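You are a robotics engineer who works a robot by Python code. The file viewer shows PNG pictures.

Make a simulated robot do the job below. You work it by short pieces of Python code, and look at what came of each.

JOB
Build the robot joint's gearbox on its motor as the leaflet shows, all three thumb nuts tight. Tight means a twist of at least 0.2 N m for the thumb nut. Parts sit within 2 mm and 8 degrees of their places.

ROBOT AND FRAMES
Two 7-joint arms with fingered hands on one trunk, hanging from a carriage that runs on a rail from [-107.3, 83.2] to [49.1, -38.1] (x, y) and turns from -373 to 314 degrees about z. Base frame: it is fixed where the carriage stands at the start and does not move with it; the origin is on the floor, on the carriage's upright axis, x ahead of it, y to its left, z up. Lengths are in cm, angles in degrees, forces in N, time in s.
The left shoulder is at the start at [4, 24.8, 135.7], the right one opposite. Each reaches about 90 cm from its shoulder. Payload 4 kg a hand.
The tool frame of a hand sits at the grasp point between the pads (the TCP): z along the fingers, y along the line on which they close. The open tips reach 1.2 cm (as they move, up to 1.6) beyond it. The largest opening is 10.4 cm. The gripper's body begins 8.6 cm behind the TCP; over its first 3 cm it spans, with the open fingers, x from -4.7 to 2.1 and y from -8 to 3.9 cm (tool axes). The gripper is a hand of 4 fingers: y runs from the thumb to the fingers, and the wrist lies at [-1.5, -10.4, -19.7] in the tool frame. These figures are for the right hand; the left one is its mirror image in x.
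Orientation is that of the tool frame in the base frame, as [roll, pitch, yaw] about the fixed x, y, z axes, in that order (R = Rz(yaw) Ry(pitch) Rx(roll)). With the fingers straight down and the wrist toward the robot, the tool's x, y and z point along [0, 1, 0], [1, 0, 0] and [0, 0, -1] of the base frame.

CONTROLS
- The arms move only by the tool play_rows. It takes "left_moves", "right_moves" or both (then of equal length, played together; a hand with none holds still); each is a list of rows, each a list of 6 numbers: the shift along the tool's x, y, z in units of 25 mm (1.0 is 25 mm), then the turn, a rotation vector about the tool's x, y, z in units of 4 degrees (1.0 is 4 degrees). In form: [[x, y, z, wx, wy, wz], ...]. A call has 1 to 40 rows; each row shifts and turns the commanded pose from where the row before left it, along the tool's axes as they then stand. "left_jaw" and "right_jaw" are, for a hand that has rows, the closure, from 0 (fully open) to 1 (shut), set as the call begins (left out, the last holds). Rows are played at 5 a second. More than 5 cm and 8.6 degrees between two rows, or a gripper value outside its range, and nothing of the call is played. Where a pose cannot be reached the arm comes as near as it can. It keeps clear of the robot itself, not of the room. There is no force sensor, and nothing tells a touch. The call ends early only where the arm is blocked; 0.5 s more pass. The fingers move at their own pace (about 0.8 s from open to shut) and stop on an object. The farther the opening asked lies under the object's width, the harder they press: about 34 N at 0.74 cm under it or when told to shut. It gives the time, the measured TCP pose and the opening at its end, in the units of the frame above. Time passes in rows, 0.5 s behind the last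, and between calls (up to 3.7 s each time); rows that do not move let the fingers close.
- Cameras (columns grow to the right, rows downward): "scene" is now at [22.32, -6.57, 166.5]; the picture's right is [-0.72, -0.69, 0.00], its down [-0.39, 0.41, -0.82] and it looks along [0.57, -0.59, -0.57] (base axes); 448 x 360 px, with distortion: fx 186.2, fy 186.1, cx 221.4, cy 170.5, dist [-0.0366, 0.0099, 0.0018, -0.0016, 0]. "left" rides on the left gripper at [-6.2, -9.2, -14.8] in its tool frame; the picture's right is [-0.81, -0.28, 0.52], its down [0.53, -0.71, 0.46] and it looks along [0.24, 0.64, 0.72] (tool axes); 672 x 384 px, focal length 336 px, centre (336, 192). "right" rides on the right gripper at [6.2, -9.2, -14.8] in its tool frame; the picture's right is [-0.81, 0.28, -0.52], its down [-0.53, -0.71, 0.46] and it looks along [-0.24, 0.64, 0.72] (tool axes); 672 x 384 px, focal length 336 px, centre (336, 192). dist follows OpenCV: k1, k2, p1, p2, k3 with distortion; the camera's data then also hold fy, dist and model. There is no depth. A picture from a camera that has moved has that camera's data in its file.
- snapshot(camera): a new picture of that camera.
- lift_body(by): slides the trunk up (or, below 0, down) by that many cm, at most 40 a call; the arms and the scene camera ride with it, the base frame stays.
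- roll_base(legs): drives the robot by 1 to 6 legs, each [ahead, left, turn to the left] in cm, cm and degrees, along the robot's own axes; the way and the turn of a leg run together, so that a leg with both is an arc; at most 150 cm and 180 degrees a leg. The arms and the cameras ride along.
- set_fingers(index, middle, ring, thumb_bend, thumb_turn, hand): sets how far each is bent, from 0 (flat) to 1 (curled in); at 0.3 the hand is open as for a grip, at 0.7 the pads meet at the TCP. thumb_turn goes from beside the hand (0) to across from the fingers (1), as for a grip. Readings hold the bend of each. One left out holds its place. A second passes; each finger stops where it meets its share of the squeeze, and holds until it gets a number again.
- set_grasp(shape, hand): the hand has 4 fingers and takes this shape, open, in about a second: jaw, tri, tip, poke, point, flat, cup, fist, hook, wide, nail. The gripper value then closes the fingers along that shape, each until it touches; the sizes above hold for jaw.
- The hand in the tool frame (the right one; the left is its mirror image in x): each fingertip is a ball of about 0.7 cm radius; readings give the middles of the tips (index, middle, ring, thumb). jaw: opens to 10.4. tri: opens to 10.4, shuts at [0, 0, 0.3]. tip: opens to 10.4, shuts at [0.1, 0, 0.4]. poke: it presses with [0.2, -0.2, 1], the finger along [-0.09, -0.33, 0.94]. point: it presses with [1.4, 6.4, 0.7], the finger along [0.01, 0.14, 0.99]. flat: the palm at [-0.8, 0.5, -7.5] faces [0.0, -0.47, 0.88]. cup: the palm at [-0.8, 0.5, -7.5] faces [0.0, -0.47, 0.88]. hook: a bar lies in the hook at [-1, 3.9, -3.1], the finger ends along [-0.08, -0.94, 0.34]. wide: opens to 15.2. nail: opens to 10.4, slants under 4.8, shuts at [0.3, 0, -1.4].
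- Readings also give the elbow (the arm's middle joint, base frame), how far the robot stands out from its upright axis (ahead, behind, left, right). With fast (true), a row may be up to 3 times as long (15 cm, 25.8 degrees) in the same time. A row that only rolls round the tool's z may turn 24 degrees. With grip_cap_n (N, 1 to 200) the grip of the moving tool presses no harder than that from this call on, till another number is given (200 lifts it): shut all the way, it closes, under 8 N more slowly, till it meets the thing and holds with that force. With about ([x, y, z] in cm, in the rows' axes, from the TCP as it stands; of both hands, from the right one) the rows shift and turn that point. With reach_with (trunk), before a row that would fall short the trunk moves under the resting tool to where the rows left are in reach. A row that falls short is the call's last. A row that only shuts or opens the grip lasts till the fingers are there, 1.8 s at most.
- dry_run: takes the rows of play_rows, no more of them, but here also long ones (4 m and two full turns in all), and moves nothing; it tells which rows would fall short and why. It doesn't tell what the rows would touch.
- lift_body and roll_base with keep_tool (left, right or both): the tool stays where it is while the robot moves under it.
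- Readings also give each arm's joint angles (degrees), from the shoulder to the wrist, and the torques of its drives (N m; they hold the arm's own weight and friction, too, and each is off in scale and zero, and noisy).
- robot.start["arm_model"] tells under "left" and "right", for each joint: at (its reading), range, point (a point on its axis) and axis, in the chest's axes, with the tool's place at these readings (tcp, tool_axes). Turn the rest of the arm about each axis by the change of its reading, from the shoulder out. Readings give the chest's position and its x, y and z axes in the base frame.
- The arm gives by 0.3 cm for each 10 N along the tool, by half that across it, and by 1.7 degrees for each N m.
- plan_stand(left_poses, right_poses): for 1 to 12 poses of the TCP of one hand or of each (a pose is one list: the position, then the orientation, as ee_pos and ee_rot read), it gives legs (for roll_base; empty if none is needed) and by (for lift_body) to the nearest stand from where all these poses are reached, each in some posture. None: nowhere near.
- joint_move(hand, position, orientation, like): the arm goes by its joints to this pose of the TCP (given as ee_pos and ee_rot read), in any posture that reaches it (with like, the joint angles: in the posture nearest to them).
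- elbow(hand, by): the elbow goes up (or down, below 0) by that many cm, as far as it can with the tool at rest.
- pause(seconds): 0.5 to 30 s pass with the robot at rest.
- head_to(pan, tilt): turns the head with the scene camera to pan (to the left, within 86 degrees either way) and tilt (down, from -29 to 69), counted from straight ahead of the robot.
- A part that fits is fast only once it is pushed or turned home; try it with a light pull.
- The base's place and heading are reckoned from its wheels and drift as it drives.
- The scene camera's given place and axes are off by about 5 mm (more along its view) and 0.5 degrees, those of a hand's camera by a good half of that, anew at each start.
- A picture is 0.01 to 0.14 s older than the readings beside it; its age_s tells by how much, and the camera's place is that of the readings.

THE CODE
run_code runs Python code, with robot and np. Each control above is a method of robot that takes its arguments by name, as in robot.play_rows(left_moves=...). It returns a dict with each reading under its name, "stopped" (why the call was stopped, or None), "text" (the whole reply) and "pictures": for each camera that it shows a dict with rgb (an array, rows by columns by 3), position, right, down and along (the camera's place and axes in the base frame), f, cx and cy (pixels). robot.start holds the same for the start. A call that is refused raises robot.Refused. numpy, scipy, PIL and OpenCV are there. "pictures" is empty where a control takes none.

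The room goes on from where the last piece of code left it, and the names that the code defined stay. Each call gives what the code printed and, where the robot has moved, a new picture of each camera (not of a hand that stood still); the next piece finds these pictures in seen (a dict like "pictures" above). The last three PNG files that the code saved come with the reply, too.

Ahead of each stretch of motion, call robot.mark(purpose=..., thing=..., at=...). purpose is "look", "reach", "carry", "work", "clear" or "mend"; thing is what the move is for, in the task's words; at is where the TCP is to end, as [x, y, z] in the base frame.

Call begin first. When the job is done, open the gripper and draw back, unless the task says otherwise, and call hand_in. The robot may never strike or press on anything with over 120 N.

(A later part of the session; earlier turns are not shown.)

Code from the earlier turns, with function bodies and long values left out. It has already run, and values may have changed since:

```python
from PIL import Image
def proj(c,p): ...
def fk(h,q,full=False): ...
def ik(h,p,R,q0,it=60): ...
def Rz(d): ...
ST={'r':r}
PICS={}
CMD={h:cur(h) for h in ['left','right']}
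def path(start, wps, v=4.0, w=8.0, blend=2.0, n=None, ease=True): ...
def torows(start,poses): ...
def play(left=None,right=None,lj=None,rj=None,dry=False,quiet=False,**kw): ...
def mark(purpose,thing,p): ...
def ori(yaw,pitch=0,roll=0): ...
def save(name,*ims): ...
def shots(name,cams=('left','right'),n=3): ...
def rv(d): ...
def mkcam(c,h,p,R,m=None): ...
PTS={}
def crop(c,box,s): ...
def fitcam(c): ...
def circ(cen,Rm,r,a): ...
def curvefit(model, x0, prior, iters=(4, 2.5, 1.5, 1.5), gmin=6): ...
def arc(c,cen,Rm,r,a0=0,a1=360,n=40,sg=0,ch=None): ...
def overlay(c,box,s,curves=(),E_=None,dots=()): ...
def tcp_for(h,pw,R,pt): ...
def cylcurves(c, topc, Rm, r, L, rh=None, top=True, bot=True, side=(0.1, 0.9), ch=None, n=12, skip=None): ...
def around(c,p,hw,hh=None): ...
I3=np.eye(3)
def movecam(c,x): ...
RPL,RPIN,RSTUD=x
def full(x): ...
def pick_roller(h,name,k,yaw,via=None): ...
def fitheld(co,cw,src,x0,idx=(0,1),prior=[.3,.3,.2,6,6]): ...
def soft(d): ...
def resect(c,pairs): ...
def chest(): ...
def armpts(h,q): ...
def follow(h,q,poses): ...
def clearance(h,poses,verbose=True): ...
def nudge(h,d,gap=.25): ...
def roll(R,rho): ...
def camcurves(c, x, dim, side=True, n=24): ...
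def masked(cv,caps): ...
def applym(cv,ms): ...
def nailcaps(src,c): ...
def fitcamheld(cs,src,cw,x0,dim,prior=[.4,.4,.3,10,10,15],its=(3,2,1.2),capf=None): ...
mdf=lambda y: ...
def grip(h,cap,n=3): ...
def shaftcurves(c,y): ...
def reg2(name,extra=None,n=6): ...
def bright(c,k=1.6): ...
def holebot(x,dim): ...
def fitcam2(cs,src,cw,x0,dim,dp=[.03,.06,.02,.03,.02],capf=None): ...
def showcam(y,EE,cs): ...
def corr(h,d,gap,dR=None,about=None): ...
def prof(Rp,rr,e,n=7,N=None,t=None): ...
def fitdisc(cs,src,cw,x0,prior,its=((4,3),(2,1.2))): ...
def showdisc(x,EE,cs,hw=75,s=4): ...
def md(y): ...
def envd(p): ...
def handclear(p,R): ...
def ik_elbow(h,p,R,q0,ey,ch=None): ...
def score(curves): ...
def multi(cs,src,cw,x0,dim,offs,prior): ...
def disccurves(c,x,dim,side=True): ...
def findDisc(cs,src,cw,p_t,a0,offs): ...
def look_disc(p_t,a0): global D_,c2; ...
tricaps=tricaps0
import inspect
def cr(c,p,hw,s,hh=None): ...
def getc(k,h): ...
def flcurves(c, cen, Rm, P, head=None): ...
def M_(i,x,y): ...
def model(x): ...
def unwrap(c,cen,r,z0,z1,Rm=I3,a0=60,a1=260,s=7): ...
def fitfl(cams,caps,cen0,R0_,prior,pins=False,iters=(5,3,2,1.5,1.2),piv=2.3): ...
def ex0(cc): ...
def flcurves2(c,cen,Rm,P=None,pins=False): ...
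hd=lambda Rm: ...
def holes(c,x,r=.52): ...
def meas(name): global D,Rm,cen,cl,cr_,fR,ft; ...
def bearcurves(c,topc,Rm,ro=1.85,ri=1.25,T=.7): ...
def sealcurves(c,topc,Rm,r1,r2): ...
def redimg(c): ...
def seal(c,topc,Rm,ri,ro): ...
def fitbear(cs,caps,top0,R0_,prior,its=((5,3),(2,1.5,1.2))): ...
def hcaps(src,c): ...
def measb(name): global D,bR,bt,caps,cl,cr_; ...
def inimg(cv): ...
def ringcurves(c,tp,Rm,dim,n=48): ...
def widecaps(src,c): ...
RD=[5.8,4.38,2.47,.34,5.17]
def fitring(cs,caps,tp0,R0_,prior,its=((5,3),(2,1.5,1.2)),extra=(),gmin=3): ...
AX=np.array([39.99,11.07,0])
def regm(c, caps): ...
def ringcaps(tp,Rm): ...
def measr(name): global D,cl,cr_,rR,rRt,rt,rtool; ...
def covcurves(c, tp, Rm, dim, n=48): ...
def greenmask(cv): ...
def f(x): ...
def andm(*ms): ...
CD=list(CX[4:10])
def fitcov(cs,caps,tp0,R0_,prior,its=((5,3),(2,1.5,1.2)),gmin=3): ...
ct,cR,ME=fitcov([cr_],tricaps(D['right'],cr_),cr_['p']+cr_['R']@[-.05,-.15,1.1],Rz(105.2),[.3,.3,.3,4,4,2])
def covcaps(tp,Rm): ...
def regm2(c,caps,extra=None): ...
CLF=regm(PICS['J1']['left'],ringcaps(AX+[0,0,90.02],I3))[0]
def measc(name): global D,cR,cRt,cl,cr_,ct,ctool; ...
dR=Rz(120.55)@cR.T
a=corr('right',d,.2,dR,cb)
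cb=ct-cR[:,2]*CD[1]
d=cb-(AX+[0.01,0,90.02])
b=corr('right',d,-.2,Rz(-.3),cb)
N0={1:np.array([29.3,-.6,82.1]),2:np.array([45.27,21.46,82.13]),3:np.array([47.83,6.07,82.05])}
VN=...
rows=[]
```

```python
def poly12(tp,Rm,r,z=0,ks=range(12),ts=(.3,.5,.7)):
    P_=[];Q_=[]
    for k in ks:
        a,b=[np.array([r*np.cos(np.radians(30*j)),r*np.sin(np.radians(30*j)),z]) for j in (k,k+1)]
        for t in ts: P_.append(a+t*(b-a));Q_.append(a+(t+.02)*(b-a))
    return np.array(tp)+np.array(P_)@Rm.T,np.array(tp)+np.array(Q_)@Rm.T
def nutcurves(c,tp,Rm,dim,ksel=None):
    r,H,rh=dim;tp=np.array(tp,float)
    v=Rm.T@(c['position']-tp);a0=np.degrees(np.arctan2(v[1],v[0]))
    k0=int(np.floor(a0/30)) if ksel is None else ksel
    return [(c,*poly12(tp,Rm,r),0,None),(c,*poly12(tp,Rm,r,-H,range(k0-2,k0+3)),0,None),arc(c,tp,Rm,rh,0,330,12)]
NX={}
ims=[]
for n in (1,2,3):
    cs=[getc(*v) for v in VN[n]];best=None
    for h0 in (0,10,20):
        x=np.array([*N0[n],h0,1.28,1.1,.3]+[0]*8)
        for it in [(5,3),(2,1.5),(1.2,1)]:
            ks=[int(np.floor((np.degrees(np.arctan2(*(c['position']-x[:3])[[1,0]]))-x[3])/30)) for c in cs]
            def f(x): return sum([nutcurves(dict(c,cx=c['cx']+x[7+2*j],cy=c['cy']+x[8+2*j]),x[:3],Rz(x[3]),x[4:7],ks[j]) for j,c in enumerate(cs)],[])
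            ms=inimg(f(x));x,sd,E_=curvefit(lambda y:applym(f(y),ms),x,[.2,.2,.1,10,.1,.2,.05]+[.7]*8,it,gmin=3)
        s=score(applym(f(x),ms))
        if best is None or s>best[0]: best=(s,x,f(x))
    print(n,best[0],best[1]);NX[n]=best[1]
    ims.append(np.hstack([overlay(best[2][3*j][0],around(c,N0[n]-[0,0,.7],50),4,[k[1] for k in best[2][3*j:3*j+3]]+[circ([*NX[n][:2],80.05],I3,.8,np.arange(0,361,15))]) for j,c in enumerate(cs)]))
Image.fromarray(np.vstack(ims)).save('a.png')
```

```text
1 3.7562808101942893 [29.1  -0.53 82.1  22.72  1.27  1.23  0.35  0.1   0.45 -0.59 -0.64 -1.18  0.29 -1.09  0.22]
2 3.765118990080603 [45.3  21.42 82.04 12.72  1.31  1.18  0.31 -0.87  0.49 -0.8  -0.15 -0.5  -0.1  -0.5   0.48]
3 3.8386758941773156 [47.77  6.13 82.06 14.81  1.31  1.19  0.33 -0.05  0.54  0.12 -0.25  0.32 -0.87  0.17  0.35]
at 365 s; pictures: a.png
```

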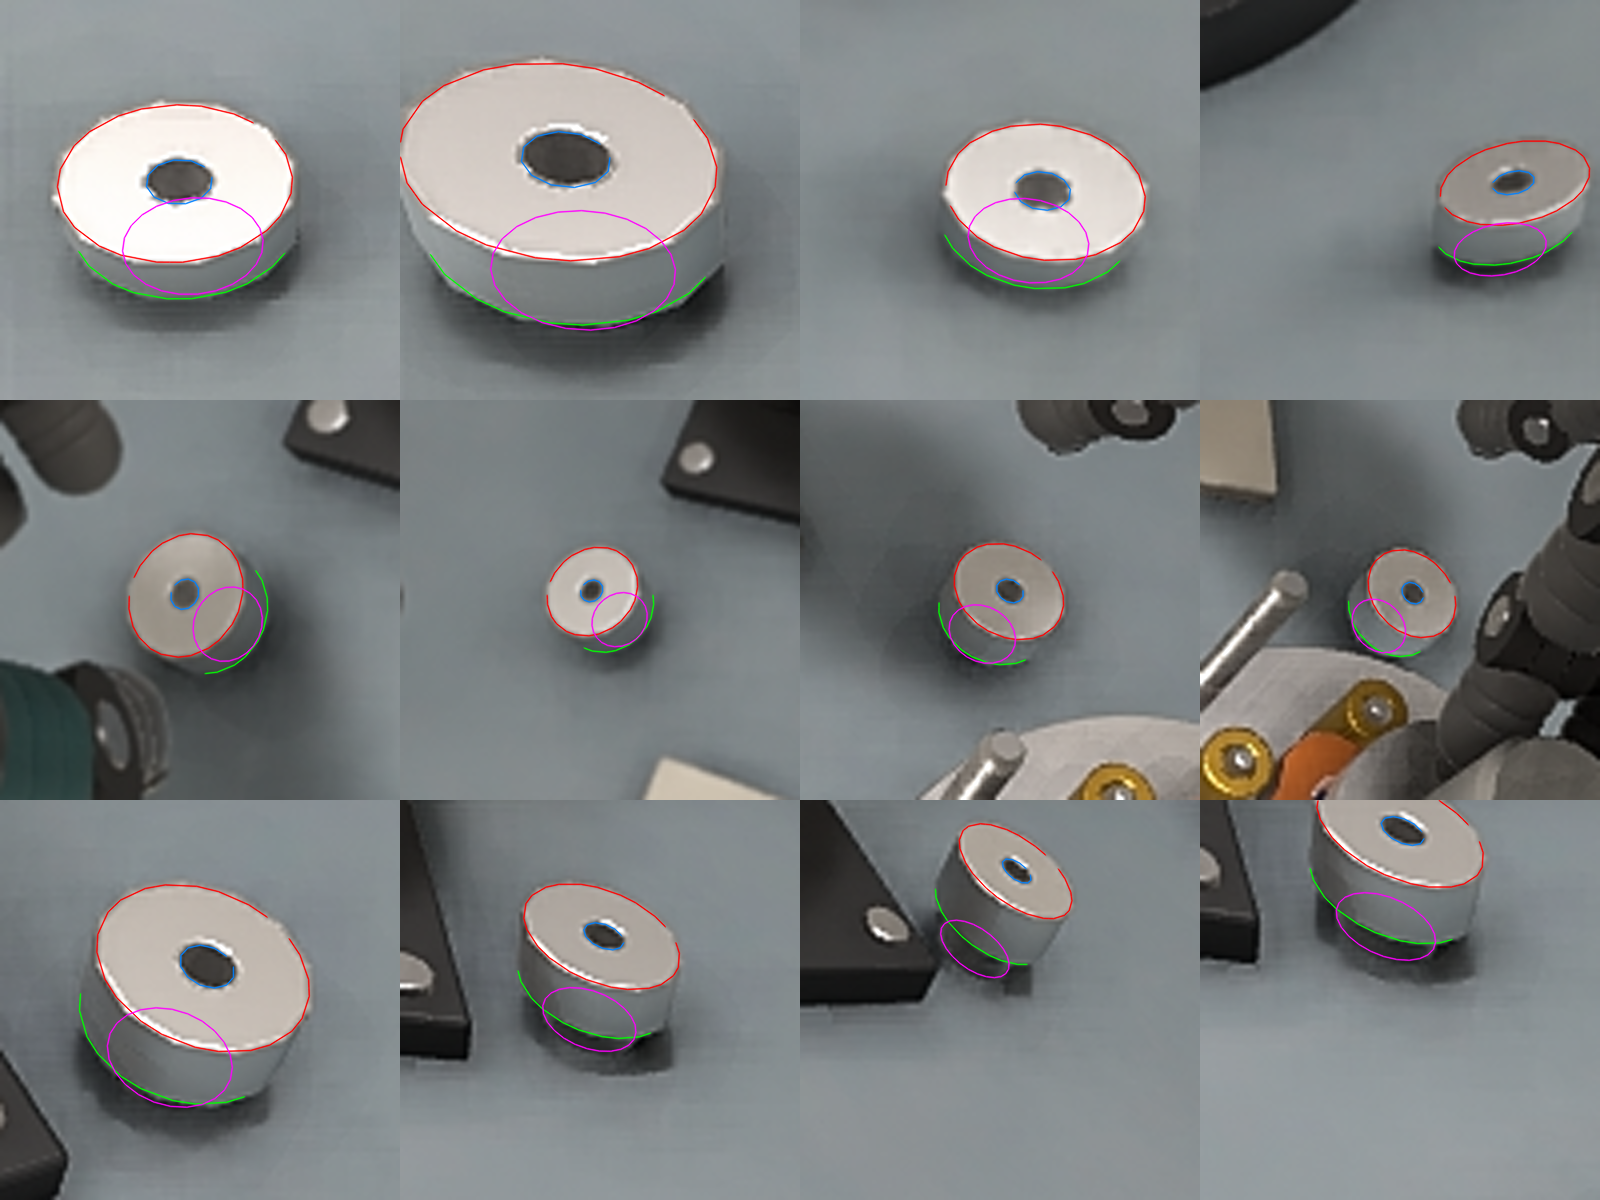

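```python
import time;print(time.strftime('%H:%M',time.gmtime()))
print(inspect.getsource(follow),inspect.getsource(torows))
AM=robot.start['arm_model']['right'];print([ (j['range']) for j in AM['joints']] if 'joints' in AM else AM)
q0=np.array(ST['r']['right_joint angles'])
for k in range(3):
    p=PTS['st%d'%k]+[0,0,1.2]
    F0=follow('right',q0,path(CMD['right'],[(p,ori(80))]))
    for lim in (200,-70):
        ys=np.arange(80,lim+(1 if lim>80 else -1),10*np.sign(lim-80))
        F_=follow('right',F0[-1][0],[(p,ori(y)) for y in ys])
        for y,f in list(zip(ys,F_))[::2]: print(k,y,round(f[1],2),f[0].round(),armpts('right',f[0])[0][3].round())
```

```text
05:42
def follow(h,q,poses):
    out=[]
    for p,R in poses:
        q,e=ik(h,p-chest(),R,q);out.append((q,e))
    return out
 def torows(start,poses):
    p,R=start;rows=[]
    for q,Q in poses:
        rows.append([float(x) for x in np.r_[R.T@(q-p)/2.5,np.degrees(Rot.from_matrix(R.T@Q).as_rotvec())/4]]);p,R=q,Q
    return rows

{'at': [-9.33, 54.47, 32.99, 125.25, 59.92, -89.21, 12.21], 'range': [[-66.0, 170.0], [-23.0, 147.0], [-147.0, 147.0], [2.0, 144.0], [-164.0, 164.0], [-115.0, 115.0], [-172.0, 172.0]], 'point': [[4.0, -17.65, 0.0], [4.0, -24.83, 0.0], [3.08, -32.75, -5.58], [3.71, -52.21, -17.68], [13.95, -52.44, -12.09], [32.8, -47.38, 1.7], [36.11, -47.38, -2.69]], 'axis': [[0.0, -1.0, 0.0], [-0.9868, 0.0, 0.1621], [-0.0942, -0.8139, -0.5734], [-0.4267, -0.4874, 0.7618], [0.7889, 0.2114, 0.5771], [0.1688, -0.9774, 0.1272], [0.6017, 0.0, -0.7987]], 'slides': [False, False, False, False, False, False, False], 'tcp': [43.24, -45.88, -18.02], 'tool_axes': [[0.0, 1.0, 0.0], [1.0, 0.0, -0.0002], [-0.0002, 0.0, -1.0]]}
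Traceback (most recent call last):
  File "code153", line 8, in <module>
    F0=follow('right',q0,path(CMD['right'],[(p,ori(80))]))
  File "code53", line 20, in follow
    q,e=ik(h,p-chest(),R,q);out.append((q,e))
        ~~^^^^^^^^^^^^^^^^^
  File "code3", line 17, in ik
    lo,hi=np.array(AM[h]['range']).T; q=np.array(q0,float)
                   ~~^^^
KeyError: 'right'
at 365 s; pictures: none, as the robot has not moved
```

```python
AM=robot.start['arm_model']
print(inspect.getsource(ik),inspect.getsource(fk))
clearance('right',[CMD['right']]);print(q0)
for k in range(3):
    p=PTS['st%d'%k]+[0,0,1.2]
    F0=follow('right',q0,path(CMD['right'],[(p,ori(80))]))
    for lim in (200,-70):
        ys=np.arange(80,lim+(1 if lim>80 else -1),10*np.sign(lim-80))
        F_=follow('right',F0[-1][0],[(p,ori(y)) for y in ys])
        for y,f in list(zip(ys,F_))[::2]: print(k,y,round(f[1],2),f[0].round(),armpts('right',f[0])[0][3].round())
```

```text
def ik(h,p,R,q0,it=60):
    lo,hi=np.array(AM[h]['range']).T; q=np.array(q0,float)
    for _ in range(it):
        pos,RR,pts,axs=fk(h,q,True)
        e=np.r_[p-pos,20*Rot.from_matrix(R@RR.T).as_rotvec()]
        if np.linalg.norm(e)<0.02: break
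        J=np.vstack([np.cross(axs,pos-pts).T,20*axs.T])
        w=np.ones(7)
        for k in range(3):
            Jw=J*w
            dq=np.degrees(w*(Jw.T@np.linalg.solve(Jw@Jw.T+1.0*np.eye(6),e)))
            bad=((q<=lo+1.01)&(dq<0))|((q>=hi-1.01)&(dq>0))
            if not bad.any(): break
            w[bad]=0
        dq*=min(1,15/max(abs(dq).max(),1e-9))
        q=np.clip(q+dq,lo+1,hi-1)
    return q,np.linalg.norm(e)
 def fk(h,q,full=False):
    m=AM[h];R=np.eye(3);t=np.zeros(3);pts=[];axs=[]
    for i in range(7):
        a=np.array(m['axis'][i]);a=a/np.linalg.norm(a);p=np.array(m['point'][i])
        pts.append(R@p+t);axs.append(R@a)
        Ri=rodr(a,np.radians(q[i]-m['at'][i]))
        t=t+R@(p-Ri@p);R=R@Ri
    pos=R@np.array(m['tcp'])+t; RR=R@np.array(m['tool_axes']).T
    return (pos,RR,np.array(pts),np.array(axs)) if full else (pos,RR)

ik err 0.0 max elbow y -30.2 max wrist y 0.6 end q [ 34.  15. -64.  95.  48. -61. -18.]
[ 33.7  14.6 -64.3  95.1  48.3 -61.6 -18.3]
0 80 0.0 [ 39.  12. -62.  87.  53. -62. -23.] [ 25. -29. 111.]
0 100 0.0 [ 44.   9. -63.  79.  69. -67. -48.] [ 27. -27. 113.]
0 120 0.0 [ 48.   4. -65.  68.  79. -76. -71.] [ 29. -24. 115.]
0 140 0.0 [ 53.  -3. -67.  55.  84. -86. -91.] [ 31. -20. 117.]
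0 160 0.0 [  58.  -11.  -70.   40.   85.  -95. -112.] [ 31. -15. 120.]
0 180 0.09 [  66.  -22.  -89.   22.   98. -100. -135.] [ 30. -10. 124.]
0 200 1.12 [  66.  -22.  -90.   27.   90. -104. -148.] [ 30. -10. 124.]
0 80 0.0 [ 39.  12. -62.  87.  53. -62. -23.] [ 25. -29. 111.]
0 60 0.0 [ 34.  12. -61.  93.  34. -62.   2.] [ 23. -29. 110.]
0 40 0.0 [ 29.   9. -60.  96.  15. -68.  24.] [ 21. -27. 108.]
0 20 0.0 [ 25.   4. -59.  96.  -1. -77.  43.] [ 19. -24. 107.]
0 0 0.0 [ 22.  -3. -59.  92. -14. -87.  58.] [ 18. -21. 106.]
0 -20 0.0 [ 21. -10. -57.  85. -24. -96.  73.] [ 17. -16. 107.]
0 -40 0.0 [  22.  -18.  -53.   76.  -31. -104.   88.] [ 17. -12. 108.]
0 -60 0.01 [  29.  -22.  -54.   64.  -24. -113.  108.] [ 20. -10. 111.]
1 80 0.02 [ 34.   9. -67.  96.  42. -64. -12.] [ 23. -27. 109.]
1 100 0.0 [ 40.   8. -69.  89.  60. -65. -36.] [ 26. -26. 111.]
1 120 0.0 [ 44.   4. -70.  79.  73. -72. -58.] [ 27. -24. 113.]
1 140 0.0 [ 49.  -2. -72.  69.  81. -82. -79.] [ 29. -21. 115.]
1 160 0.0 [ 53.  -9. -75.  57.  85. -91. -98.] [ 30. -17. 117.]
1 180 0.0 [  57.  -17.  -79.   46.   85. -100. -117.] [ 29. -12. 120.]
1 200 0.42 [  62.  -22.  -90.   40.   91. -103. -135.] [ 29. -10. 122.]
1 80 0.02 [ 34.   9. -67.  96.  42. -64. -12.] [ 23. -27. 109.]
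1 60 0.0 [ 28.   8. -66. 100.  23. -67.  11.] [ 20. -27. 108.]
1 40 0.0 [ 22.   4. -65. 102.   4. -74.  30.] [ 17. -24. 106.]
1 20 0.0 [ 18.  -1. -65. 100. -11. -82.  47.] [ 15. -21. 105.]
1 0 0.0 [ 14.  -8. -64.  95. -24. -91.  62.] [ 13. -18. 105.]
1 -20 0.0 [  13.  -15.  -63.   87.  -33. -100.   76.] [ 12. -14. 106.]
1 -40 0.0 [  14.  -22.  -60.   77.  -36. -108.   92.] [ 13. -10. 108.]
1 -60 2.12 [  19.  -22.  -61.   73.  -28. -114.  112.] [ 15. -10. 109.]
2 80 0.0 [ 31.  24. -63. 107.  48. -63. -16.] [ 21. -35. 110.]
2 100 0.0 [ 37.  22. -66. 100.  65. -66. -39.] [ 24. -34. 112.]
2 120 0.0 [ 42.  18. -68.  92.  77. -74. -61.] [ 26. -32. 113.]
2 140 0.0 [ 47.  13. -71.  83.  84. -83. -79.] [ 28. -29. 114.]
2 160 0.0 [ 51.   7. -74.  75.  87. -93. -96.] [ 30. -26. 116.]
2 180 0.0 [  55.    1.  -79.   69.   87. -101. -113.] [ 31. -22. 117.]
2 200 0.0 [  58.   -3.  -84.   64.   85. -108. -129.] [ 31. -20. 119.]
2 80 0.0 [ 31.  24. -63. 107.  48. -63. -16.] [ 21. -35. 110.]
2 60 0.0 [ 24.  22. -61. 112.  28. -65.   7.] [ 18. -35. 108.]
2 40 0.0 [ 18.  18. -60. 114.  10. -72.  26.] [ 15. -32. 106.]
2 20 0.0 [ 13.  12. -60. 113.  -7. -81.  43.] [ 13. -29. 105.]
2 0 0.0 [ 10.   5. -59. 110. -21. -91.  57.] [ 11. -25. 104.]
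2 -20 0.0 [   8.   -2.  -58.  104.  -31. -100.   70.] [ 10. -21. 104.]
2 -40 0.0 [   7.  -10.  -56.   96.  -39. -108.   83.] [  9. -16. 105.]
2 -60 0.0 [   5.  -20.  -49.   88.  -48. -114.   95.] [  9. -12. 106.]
at 365 s; pictures: none, as the robot has not moved
```

```python
G=AX+[0,0,93]
PP=np.array([PTS['st%d'%k]+[0,0,z] for k in range(3) for z in (-1,2.5)])
def handpts(h,p,R):
    s=1 if h=='right' else -1
    L=[([0,0,0],1.5),([0,4,-2.5],1.8),([-1*s,4,-7],2.4),([-3*s,3,-7],1.8),([0,-3.3,-5],2),([0,-2,-10],2.6),([-2.6*s,-2,-10],2.4),([-1.3*s,-6,-14.5],3.5),([-1.5*s,-10.4,-19.7],4.5),([6.2*s,-9.2,-14.8],2.8),([4*s,-10,-17],2)]
    return np.array([p+R@np.array(a,float) for a,r in L]),np.array([r for a,r in L])
RS=[(PTS['st%d'%k]+[0,0,z],ori(y)) for k in range(3) for y in range(-20,161,20) for z in (.5,3)]+[(np.array([45.3,21.42,z]),ori(150)) for z in (82,86,90,94,96)]
RP=[handpts('right',*s) for s in RS];RPp=np.vstack([a for a,b in RP]);RPr=np.concatenate([b for a,b in RP])
for p,yaw in [((39,28.5,98),-40),((41,33,103),-45),((44,33,101),-55),((48,33,99),-65),((50,33,98),-70),((46,34,100),-60),((42,32,106),-45),((50,32,100),-70)]:
    p=np.array(p,float);c=mkcam(PICS['F0']['left'],'left',p,ori(yaw))
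    v=c['position']-G;u=proj(c,PP);a,b=handpts('left',p,ori(yaw))
    gap=(np.linalg.norm(a[:,None]-RPp[None],axis=2)-b[:,None]-RPr[None]).min()
    print(p,yaw,u.min(0).round(),u.max(0).round(),'elev',np.degrees(np.arctan2(v[2],np.hypot(*v[:2]))).round(),'az',np.degrees(np.arctan2(v[1],v[0])).round(),'d',np.linalg.norm(v).round(1),'gap',gap.round(1))
    clearance('left',path(CMD['left'],[(p,ori(yaw))]))
```

```text
[39.  28.5 98. ] -40 [392.   5.] [513. 134.] elev 41.0 az 123.0 d 29.6 gap -2.5
ik err 0.0 max elbow y 47.3 max wrist y 36.4 end q [-20.  43.   6. 128.  55. -67. -20.]
[ 41.  33. 103.] -45 [430.  15.] [532. 123.] elev 43.0 az 113.0 d 35.8 gap 1.7
ik err 0.02 max elbow y 49.9 max wrist y 41.4 end q [-15.  49.  13. 124.  69. -73. -27.]
[ 44.  33. 101.] -55 [414.  -6.] [511. 100.] elev 40.0 az 104.0 d 35.0 gap 1.1
ik err 0.0 max elbow y 50.0 max wrist y 42.4 end q [ -5.  50.   3. 114.  75. -73. -39.]
[48. 33. 99.] -65 [408. -34.] [517.  66.] elev 37.0 az 93.0 d 34.5 gap 2.7
ik err 0.02 max elbow y 49.1 max wrist y 43.1 end q [  9.  48.  -7. 101.  78. -77. -53.]
[50. 33. 98.] -70 [405. -49.] [520.  55.] elev 34.0 az 88.0 d 34.6 gap 3.1
ik err 0.0 max elbow y 48.8 max wrist y 43.3 end q [ 15.  46. -12.  93.  79. -80. -59.]
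[ 46.  34. 100.] -60 [412. -27.] [513.  76.] elev 37.0 az 98.0 d 35.5 gap 2.7
ik err 0.0 max elbow y 49.8 max wrist y 43.8 end q [  2.  50.  -2. 106.  78. -75. -47.]
[ 42.  32. 106.] -45 [446.  48.] [544. 152.] elev 48.0 az 111.0 d 37.1 gap 3.0
ik err 0.01 max elbow y 50.2 max wrist y 40.5 end q [-10.  50.  11. 125.  70. -76. -23.]
[ 50.  32. 100.] -70 [414. -22.] [526.  76.] elev 38.0 az 88.0 d 35.0 gap 2.3
ik err 0.0 max elbow y 48.9 max wrist y 42.3 end q [ 17.  46. -12.  96.  79. -81. -56.]
at 365 s; pictures: none, as the robot has not moved
```

```python
p0,R0_=CMD['right']
mark('clear','cover',p0+[0,0,3])
play(right=[(p0+[0,0,.15],R0_),(p0+[0,0,.3],R0_)],rj=.44,quiet=True)
n1=NX[1][:3].copy();n1[2]=82.05;Rn=ori(97.7)
pn=tcp_for('right',n1-[0,0,.5],Rn,[0,-.1,.35])
mark('reach','thumb nut',pn)
play(right=path(CMD['right'],[(p0+[0,0,2.4],R0_)],v=2,ease=False),quiet=True)
Rp=path(CMD['right'],[((31,1.5,94),ori(92)),(pn+[0,0,5],Rn),(pn+[0,0,1.7],Rn,2)],v=3.5)
clearance('right',Rp)
play(right=Rp,rj=.61)
ND=[1.30,1.2,.33]
def fitnut(cs,caps,tp0,R0_,prior,its=((5,3),(2,1.5,1.2)),gmin=3):
    x=np.zeros(6)
    for it in its:
        Rm=rv(x[3:])@R0_;ks=[int(np.floor(np.degrees(np.arctan2(*(Rm.T@(c['position']-tp0))[[1,0]]))/30)) for c in cs]
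        def f(x): return sum([nutcurves(c,tp0+x[:3],rv(x[3:])@R0_,ND,k) for c,k in zip(cs,ks)],[])
        cv=f(x);ms=andm(masked(cv,caps),inimg(cv))
        x,sd,E_=curvefit(lambda y:applym(f(y),ms),x,prior,it,gmin=gmin)
    cv=applym(f(x),ms)
    return tp0+x[:3],rv(x[3:])@R0_,list(zip(cv,E_)),score(cv),sd
D=shots('K1',n=5);cr_=fitcam(D['right']);T=D['right']['tips'];print(T.tolist())
nt,nR,ME,s,sd=fitnut([cr_],tricaps(D['right'],cr_),n1,Rz(22.7),[.3,.3,.03,.2,.2,5]);print(nt,hd(nR),sd)
cl=dict(CLF,rgb=D['left']['rgb'])
ct,cR,ME2=fitcov([cl],[],ct,cR,[.02,.02,.2,1,1,1],its=((2,1.5,1.2),));print(ct,cR[:,2])
save('a.png',overlay(cr_,around(cr_,nt,70),5,[k[1] for k in nutcurves(cr_,nt,nR,ND)],[e for m,e in ME]),crop(cl,around(cl,AX+[0,0,89.5],87),4))
```

```text
ik err 0.01 max elbow y -31.0 max wrist y 0.0 end q [ 23.  35. -69. 107.  58. -53. -42.]
right at [29.12 -0.51 83.58] err [ 0.09 -0.12  0.02] rot err [ 0.11 -0.09 -0.2 ] w 4.04 q [22.5, 35.5, -69.1, 107.3, 57.6, -52.9, -42.1]
[[0.77, 2.74, 0.48], [-0.8, 2.79, 0.43], [-2.47, -0.64, -5.7], [0.02, -2.82, 0.35]]
[29.2  -0.64 82.05] 22.19978576814991 [0.01 0.02 0.03 0.19 0.19 2.4 ]
x [-0.01 -0.   -0.    0.13 -0.13  0.03] sd [0.01 0.01 0.02 0.1  0.11 0.15]
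[40.   11.11 90.82] [-0.01 -0.    1.  ]
at 369 s; pictures: scene, right, a.png
```

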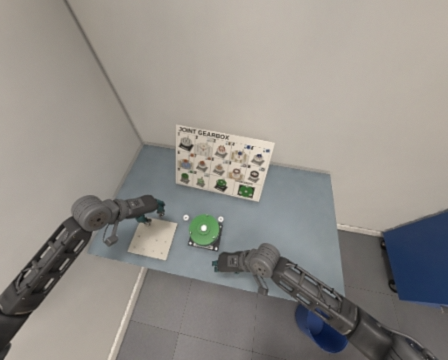

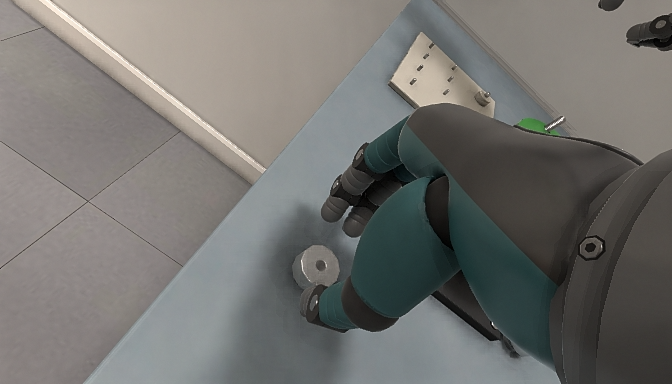

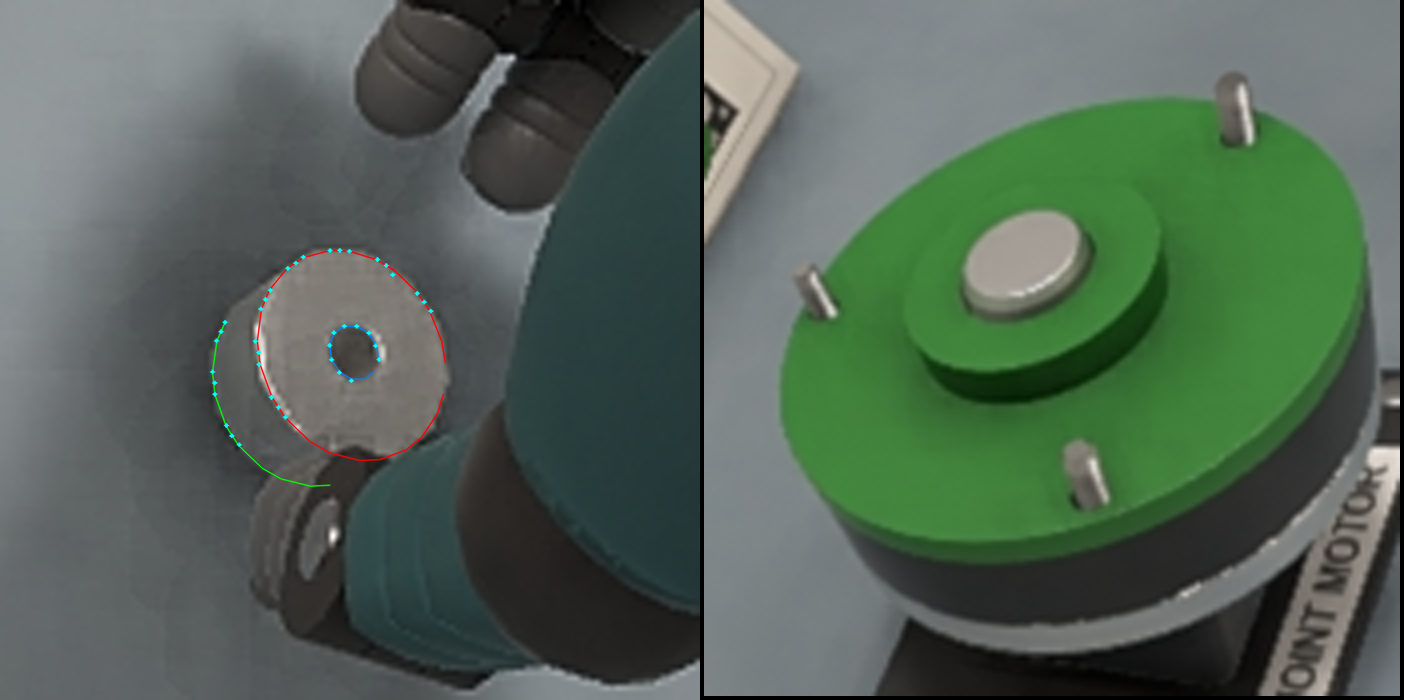

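```python
d=cr_['p']+cr_['R']@[0,-.1,.38]-(nt-[0,0,.55]);print(d)
tgt=CMD['right'][0]-soft(d)
play(right=path(CMD['right'],[(tgt,Rn)],v=.8))
grip('right',9,2)
D=shots('K2',('right',),n=5);cr_=fitcam(D['right'])
nt,nR,ME,s,sd=fitnut([cr_],tricaps(D['right'],cr_),nt+Rn@[0,-.1,0],nR,[.3,.3,.05,2,2,8]);print(nt,nR[:,2],hd(nR),sd)
ntool=cr_['R'].T@(nt-cr_['p']);nRt=cr_['R'].T@nR;print(ntool)
save('a.png',overlay(cr_,around(cr_,nt,70),5,[k[1] for k in nutcurves(cr_,nt,nR,ND)],[e for m,e in ME]))
```

```text
[-0.12  0.03  1.73]
right at [29.11 -0.63 81.91] err [ 0.03 -0.22  0.08] rot err [ 0.11 -0.09 -0.1 ] w 4.04 q [22.0, 34.6, -69.6, 104.3, 57.9, -51.1, -44.2]
w 1.86 [[0.89, 1.49, 0.4], [-0.86, 1.61, 0.36], [-2.46, -0.49, -6.49], [-0.04, -1.8, 0.33]]
[29.18 -0.57 82.04] [-0.04  0.02  1.  ] 23.123488557997455 [0.01 0.03 0.05 0.79 0.82 2.65]
[-0.08  0.08 -0.1 ]
at 373 s; pictures: scene, right, a.png
```

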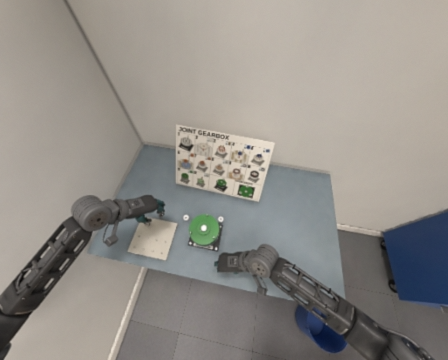

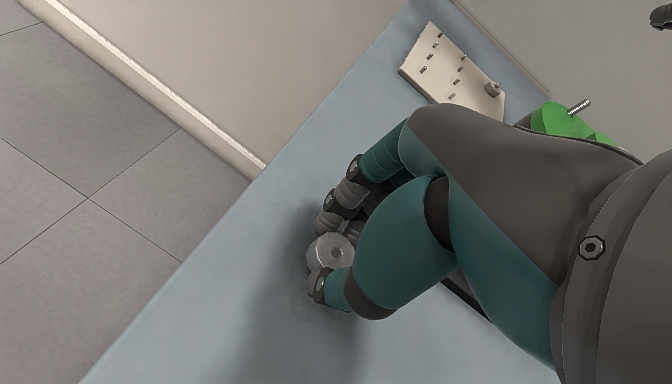

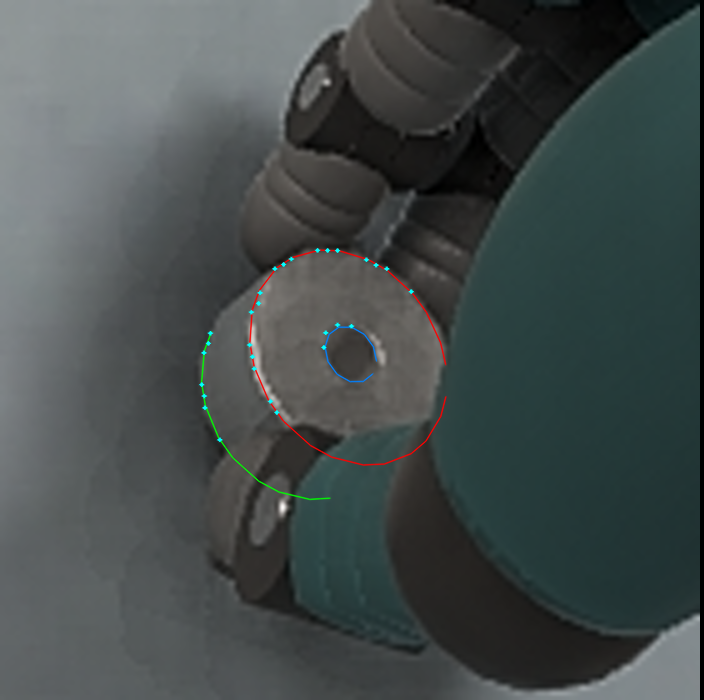

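```python
S=[PTS['st%d'%k].copy() for k in range(3)]
ntool=np.array([-.04,.05,-.1]);nRt=cr_['R'].T@Rz(23)
Rs=ori(160)
pt=S[2]+[0,0,2.45]-Rs@ntool-[.05,-.05,.08]
p0=CMD['right'][0]
Rp=path(CMD['right'],[(p0+[0,0,3],ori(100),2),((31.5,1.5,93.5),ori(135)),(pt+[-1,-.8,1.1],ori(158)),(pt,Rs,1)],v=3,w=7.5)
clearance('right',Rp);print(len(Rp))
mark('carry','thumb nut',pt)
play(right=Rp)
CT,CRm=np.array([40.0,11.10,90.82]),Rz(120.5)
def regc(c,caps):
    c0=fitcam(c);cc_=covcurves(c0,CT,CRm,CD,72)
    hub=[(CT+Rz(a)@[1.9,0,.6],CT+Rz(a+30)@[1.9,0,.6],.55) for a in range(0,360,30)]
    cv=applym(cc_[:2],masked(cc_[:2],hub))+cc_[2:4]+[ringcurves(c0,AX+[0,0,90.02],Rz(.6),RD,72)[2]]
    for k in range(3): cv+=cylcurves(c0,S[k],I3,RSTUD,1.25,top=True,bot=False,side=(.15,.85),n=8)
    cv=applym(cv,masked(cv,caps));cv=applym(cv,inimg(cv))
    P_=np.vstack([k[1] for k in cv]);Q_=np.vstack([k[2] for k in cv])
    x,sd,E_=curvefit(lambda x:[(movecam(c0,x),P_,Q_,0,None)],np.zeros(6),[.08]*3+[.15]*3,(3,2,1.2),gmin=4)
    cc=movecam(c0,x);e,n,ok=E_[0];d=((proj(cc,P_)-e)*n).sum(1);E_=[(e,n,ok&(abs(d)<.6))]
    print('reg',c['hand'],x.round(2),'inl',E_[0][2].sum(),'/',len(d),'off',(cc['p']-c['cmd'][0]).round(2));return cc,E_
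def nutcaps(tp): return [(tp-[0,0,.6],tp-[0,0,.6],1.5),(tp-[0,0,1.5],tp-[0,0,1.5],.95)]
DONE=[]
def handcaps(src,c):
    W_=lambda v:c['p']+c['R']@np.array(v)
    return tricaps(src,c)+[(W_([x_,-3,-10]),W_([x_,2,-9.5]),2.2) for x_ in (0,-2.6)]+[(W_([-1.2,-3,-10]),W_([-1.5,-10,-19]),3.3)]+[(W_([x_,4.5,-3]),W_([x_,3.5,-8]),1.1) for x_ in (.9,-.9)]+[(W_([-2.6,3.5,-4]),W_([-2.6,0,-6]),1.1)]
def measn(name,k,guess=None,useleft=True,show=True,prior=None):
    global D,cl,cr_,nt,nR,ntool,nRt
    D=shots(name,n=5);c0=fitcam(D['right']);print(D['right']['tips'][[0,1,3]].tolist())
    nt=c0['p']+c0['R']@ntool if guess is None else guess
    cr_,Er=regc(D['right'],handcaps(D['right'],c0)+nutcaps(nt)+sum([nutcaps(S[j]+[0,0,.73]) for j in DONE],[]))
    cl=dict(CLF,rgb=D['left']['rgb'])
    nt=cr_['p']+cr_['R']@ntool if guess is None else guess
    R0_=cr_['R']@nRt;cs=[cl,cr_] if useleft else [cr_]
    o=max([fitnut(cs,handcaps(D['right'],cr_),nt,R0_@Rz(h),prior or [.3,.3,.3,3,3,8],gmin=2) for h in (0,10,-10)],key=lambda o:o[3])
    nt,nR,ME,s,sd=o;ntool=cr_['R'].T@(nt-cr_['p']);nRt=cr_['R'].T@nR
    print('top',nt.round(2),'axis',nR[:,2].round(3),'head',round(hd(nR)%30,1),'tool',ntool.round(2),'sd',sd.round(2),'bottom-stud',(nt-2*nR[:,2]-S[k]).round(2))
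    if show: save('a.png',*[overlay(c,around(c,nt-[0,0,1.2],hw),420/hw,[q[1] for q in nutcurves(c,nt,nR,ND)],[e for m,e in ME if m[0] is c]+E) for c,E,hw in ((cl,[],42),(cr_,Er,84))])
measn('K3',2)
```

```text
ik err 0.02 max elbow y -26.1 max wrist y 4.4 end q [ 52.   8. -74.  77.  88. -93. -95.]
13
right at [37.45  6.63 94.46] err [0.01 0.06 0.1 ] rot err [ 0.12 -0.26 -0.1 ] w 1.71 q [51.6, 7.4, -73.7, 76.6, 87.4, -93.6, -95.2]
[[0.89, 1.49, 0.4], [-0.86, 1.61, 0.36], [0.09, -1.71, 0.22]]
reg right [-0.03  0.02 -0.13  0.17  0.02  0.05] inl 85 / 96 off [-0.01  0.04 -0.01]
top [37.45  6.61 94.58] axis [-0.06 -0.02  1.  ] head 24.0 tool [-0.01 -0.01 -0.24] sd [0.01 0.01 0.01 0.66 0.94 2.63] bottom-stud [0.11 0.08 0.5 ]
at 376 s; pictures: scene, right, a.png
```

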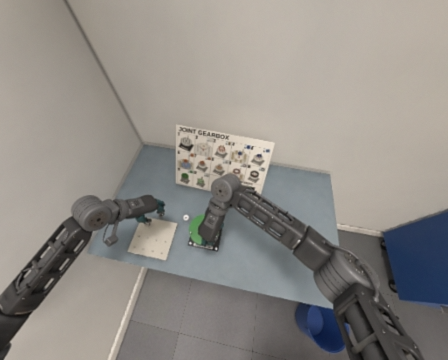

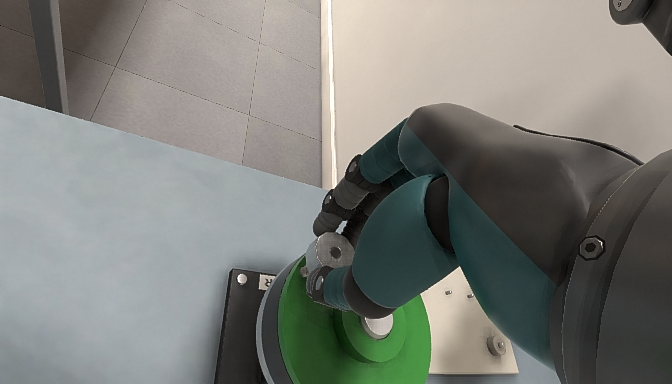

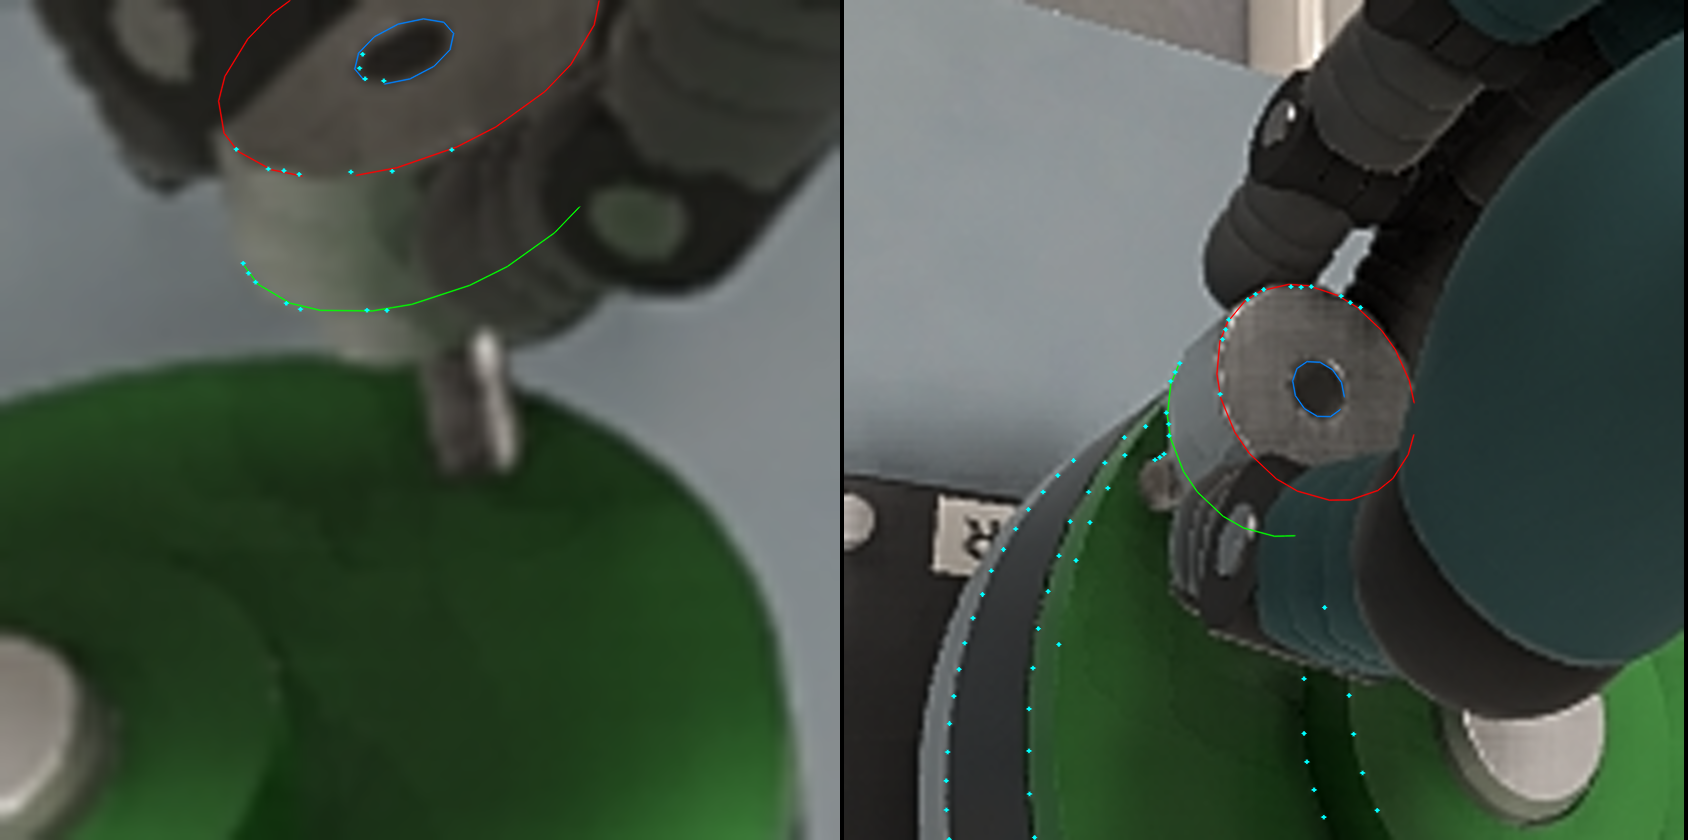

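```python
c1=fitcam(PICS['K1']['right'])
o=fitnut([c1],tricaps(PICS['K1']['right'],c1),np.array([29.2,-.64,82.05]),Rz(22.2),[.3,.3,.05,4,4,5],gmin=2);print(o[0],c1['R'].T@o[1][:,2],o[4])
print('held',cr_['R'].T@nR[:,2])
def nutcurves2(c,tp,Rm,dim,ksel=None):
    out=nutcurves(c,tp,Rm,dim,ksel);tp=np.array(tp,float)
    v=Rm.T@(c['position']-tp);a0=np.degrees(np.arctan2(v[1],v[0]))
    out+=cylcurves(c,tp,Rm,1.29,1.2,top=False,bot=False,side=(.2,.85),n=8)
    return out+[arc(c,tp-Rm[:,2]*2,Rm,.8,a0-75,a0+75,12)]
save('a.png',*[overlay(bright(c,1.7),around(c,nt-[0,0,1.2],hw),420/hw,[q[1] for q in nutcurves2(c,nt,nR,ND)]) for c,hw in ((cl,42),(cr_,50))])
save('b.png',*[overlay(bright(c,1.7),around(c,nt-[0,0,1.2],hw),420/hw,[q[1] for q in nutcurves2(c,nt,Rz(hd(nR)),ND)]) for c,hw in ((cl,42),(cr_,50))])
```

```text
[29.2  -0.63 82.05] [-0.   -0.01 -1.  ] [0.01 0.03 0.04 0.77 0.81 2.36]
held [ 0.03  0.05 -1.  ]
at 376 s; pictures: a.png, b.png
```

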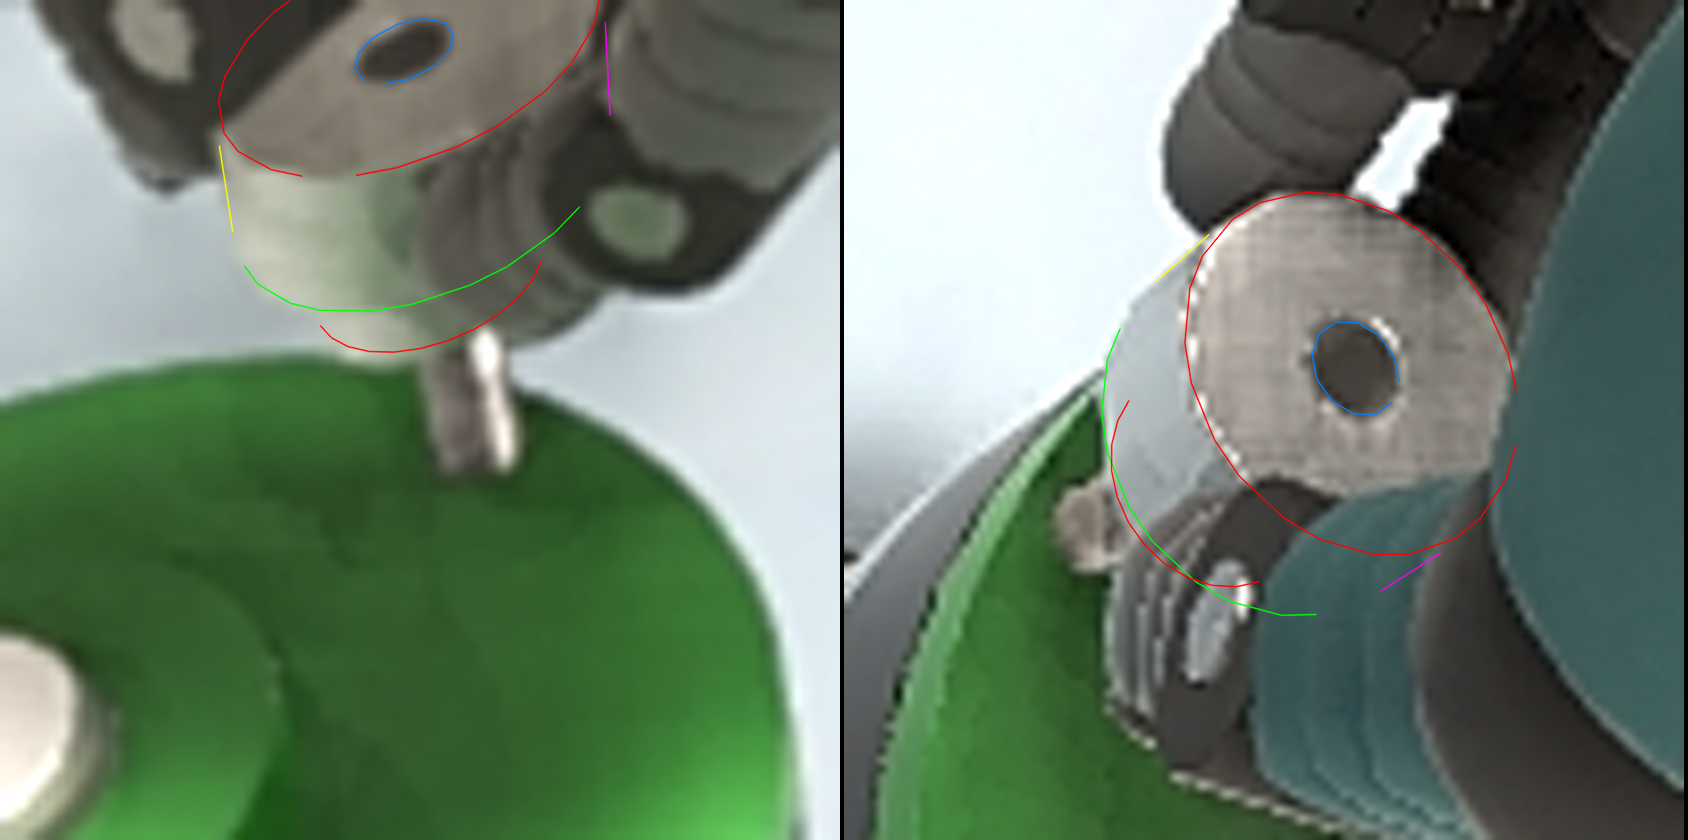

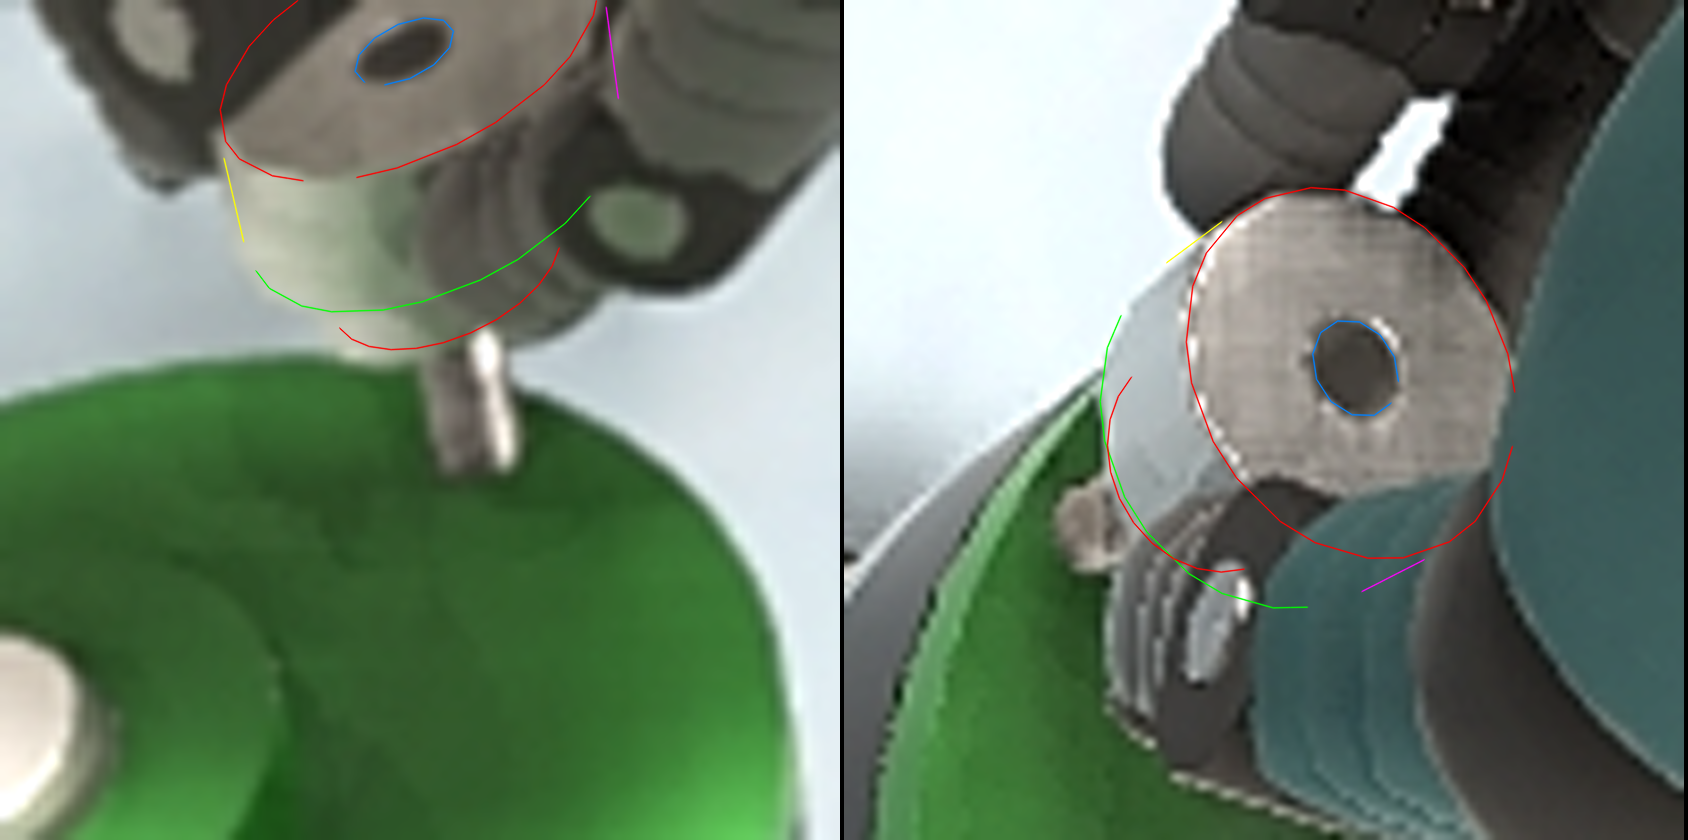

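```python
def upright(ax):
    v=np.cross(ax,[0,0,1.]);s=np.linalg.norm(v);return rv(v/max(s,1e-9)*np.degrees(np.arcsin(s)))
nb=nt-2*nR[:,2];dR=upright(nR[:,2]);d=nb-S[2]
a=corr('right',d,.15,dR,nb);b=corr('right',d,-.35,dR,nb)
play(right=path(CMD['right'],[a,b],v=.2,w=1.5))
measn('K4',2)
```

```text
right at [37.41  6.41 93.73] err [-0.09 -0.15  0.21] rot err [-0.26 -0.08 -0.04] w 1.8 q [51.5, 5.4, -73.5, 71.5, 89.1, -95.5, -96.8]
[[0.9, 1.41, 0.4], [-0.79, 1.48, 0.28], [0.06, -1.83, 0.35]]
reg right [ 0.02  0.07 -0.05  0.22 -0.01  0.01] inl 74 / 83 off [-0.02 -0.04  0.12]
top [37.58  6.5  93.91] axis [ 0.02 -0.01  1.  ] head 22.4 tool [-0.01 -0.09 -0.28] sd [0.01 0.01 0.01 0.64 0.86 2.84] bottom-stud [ 0.08 -0.04 -0.18]
at 378 s; pictures: scene, right, a.png
```

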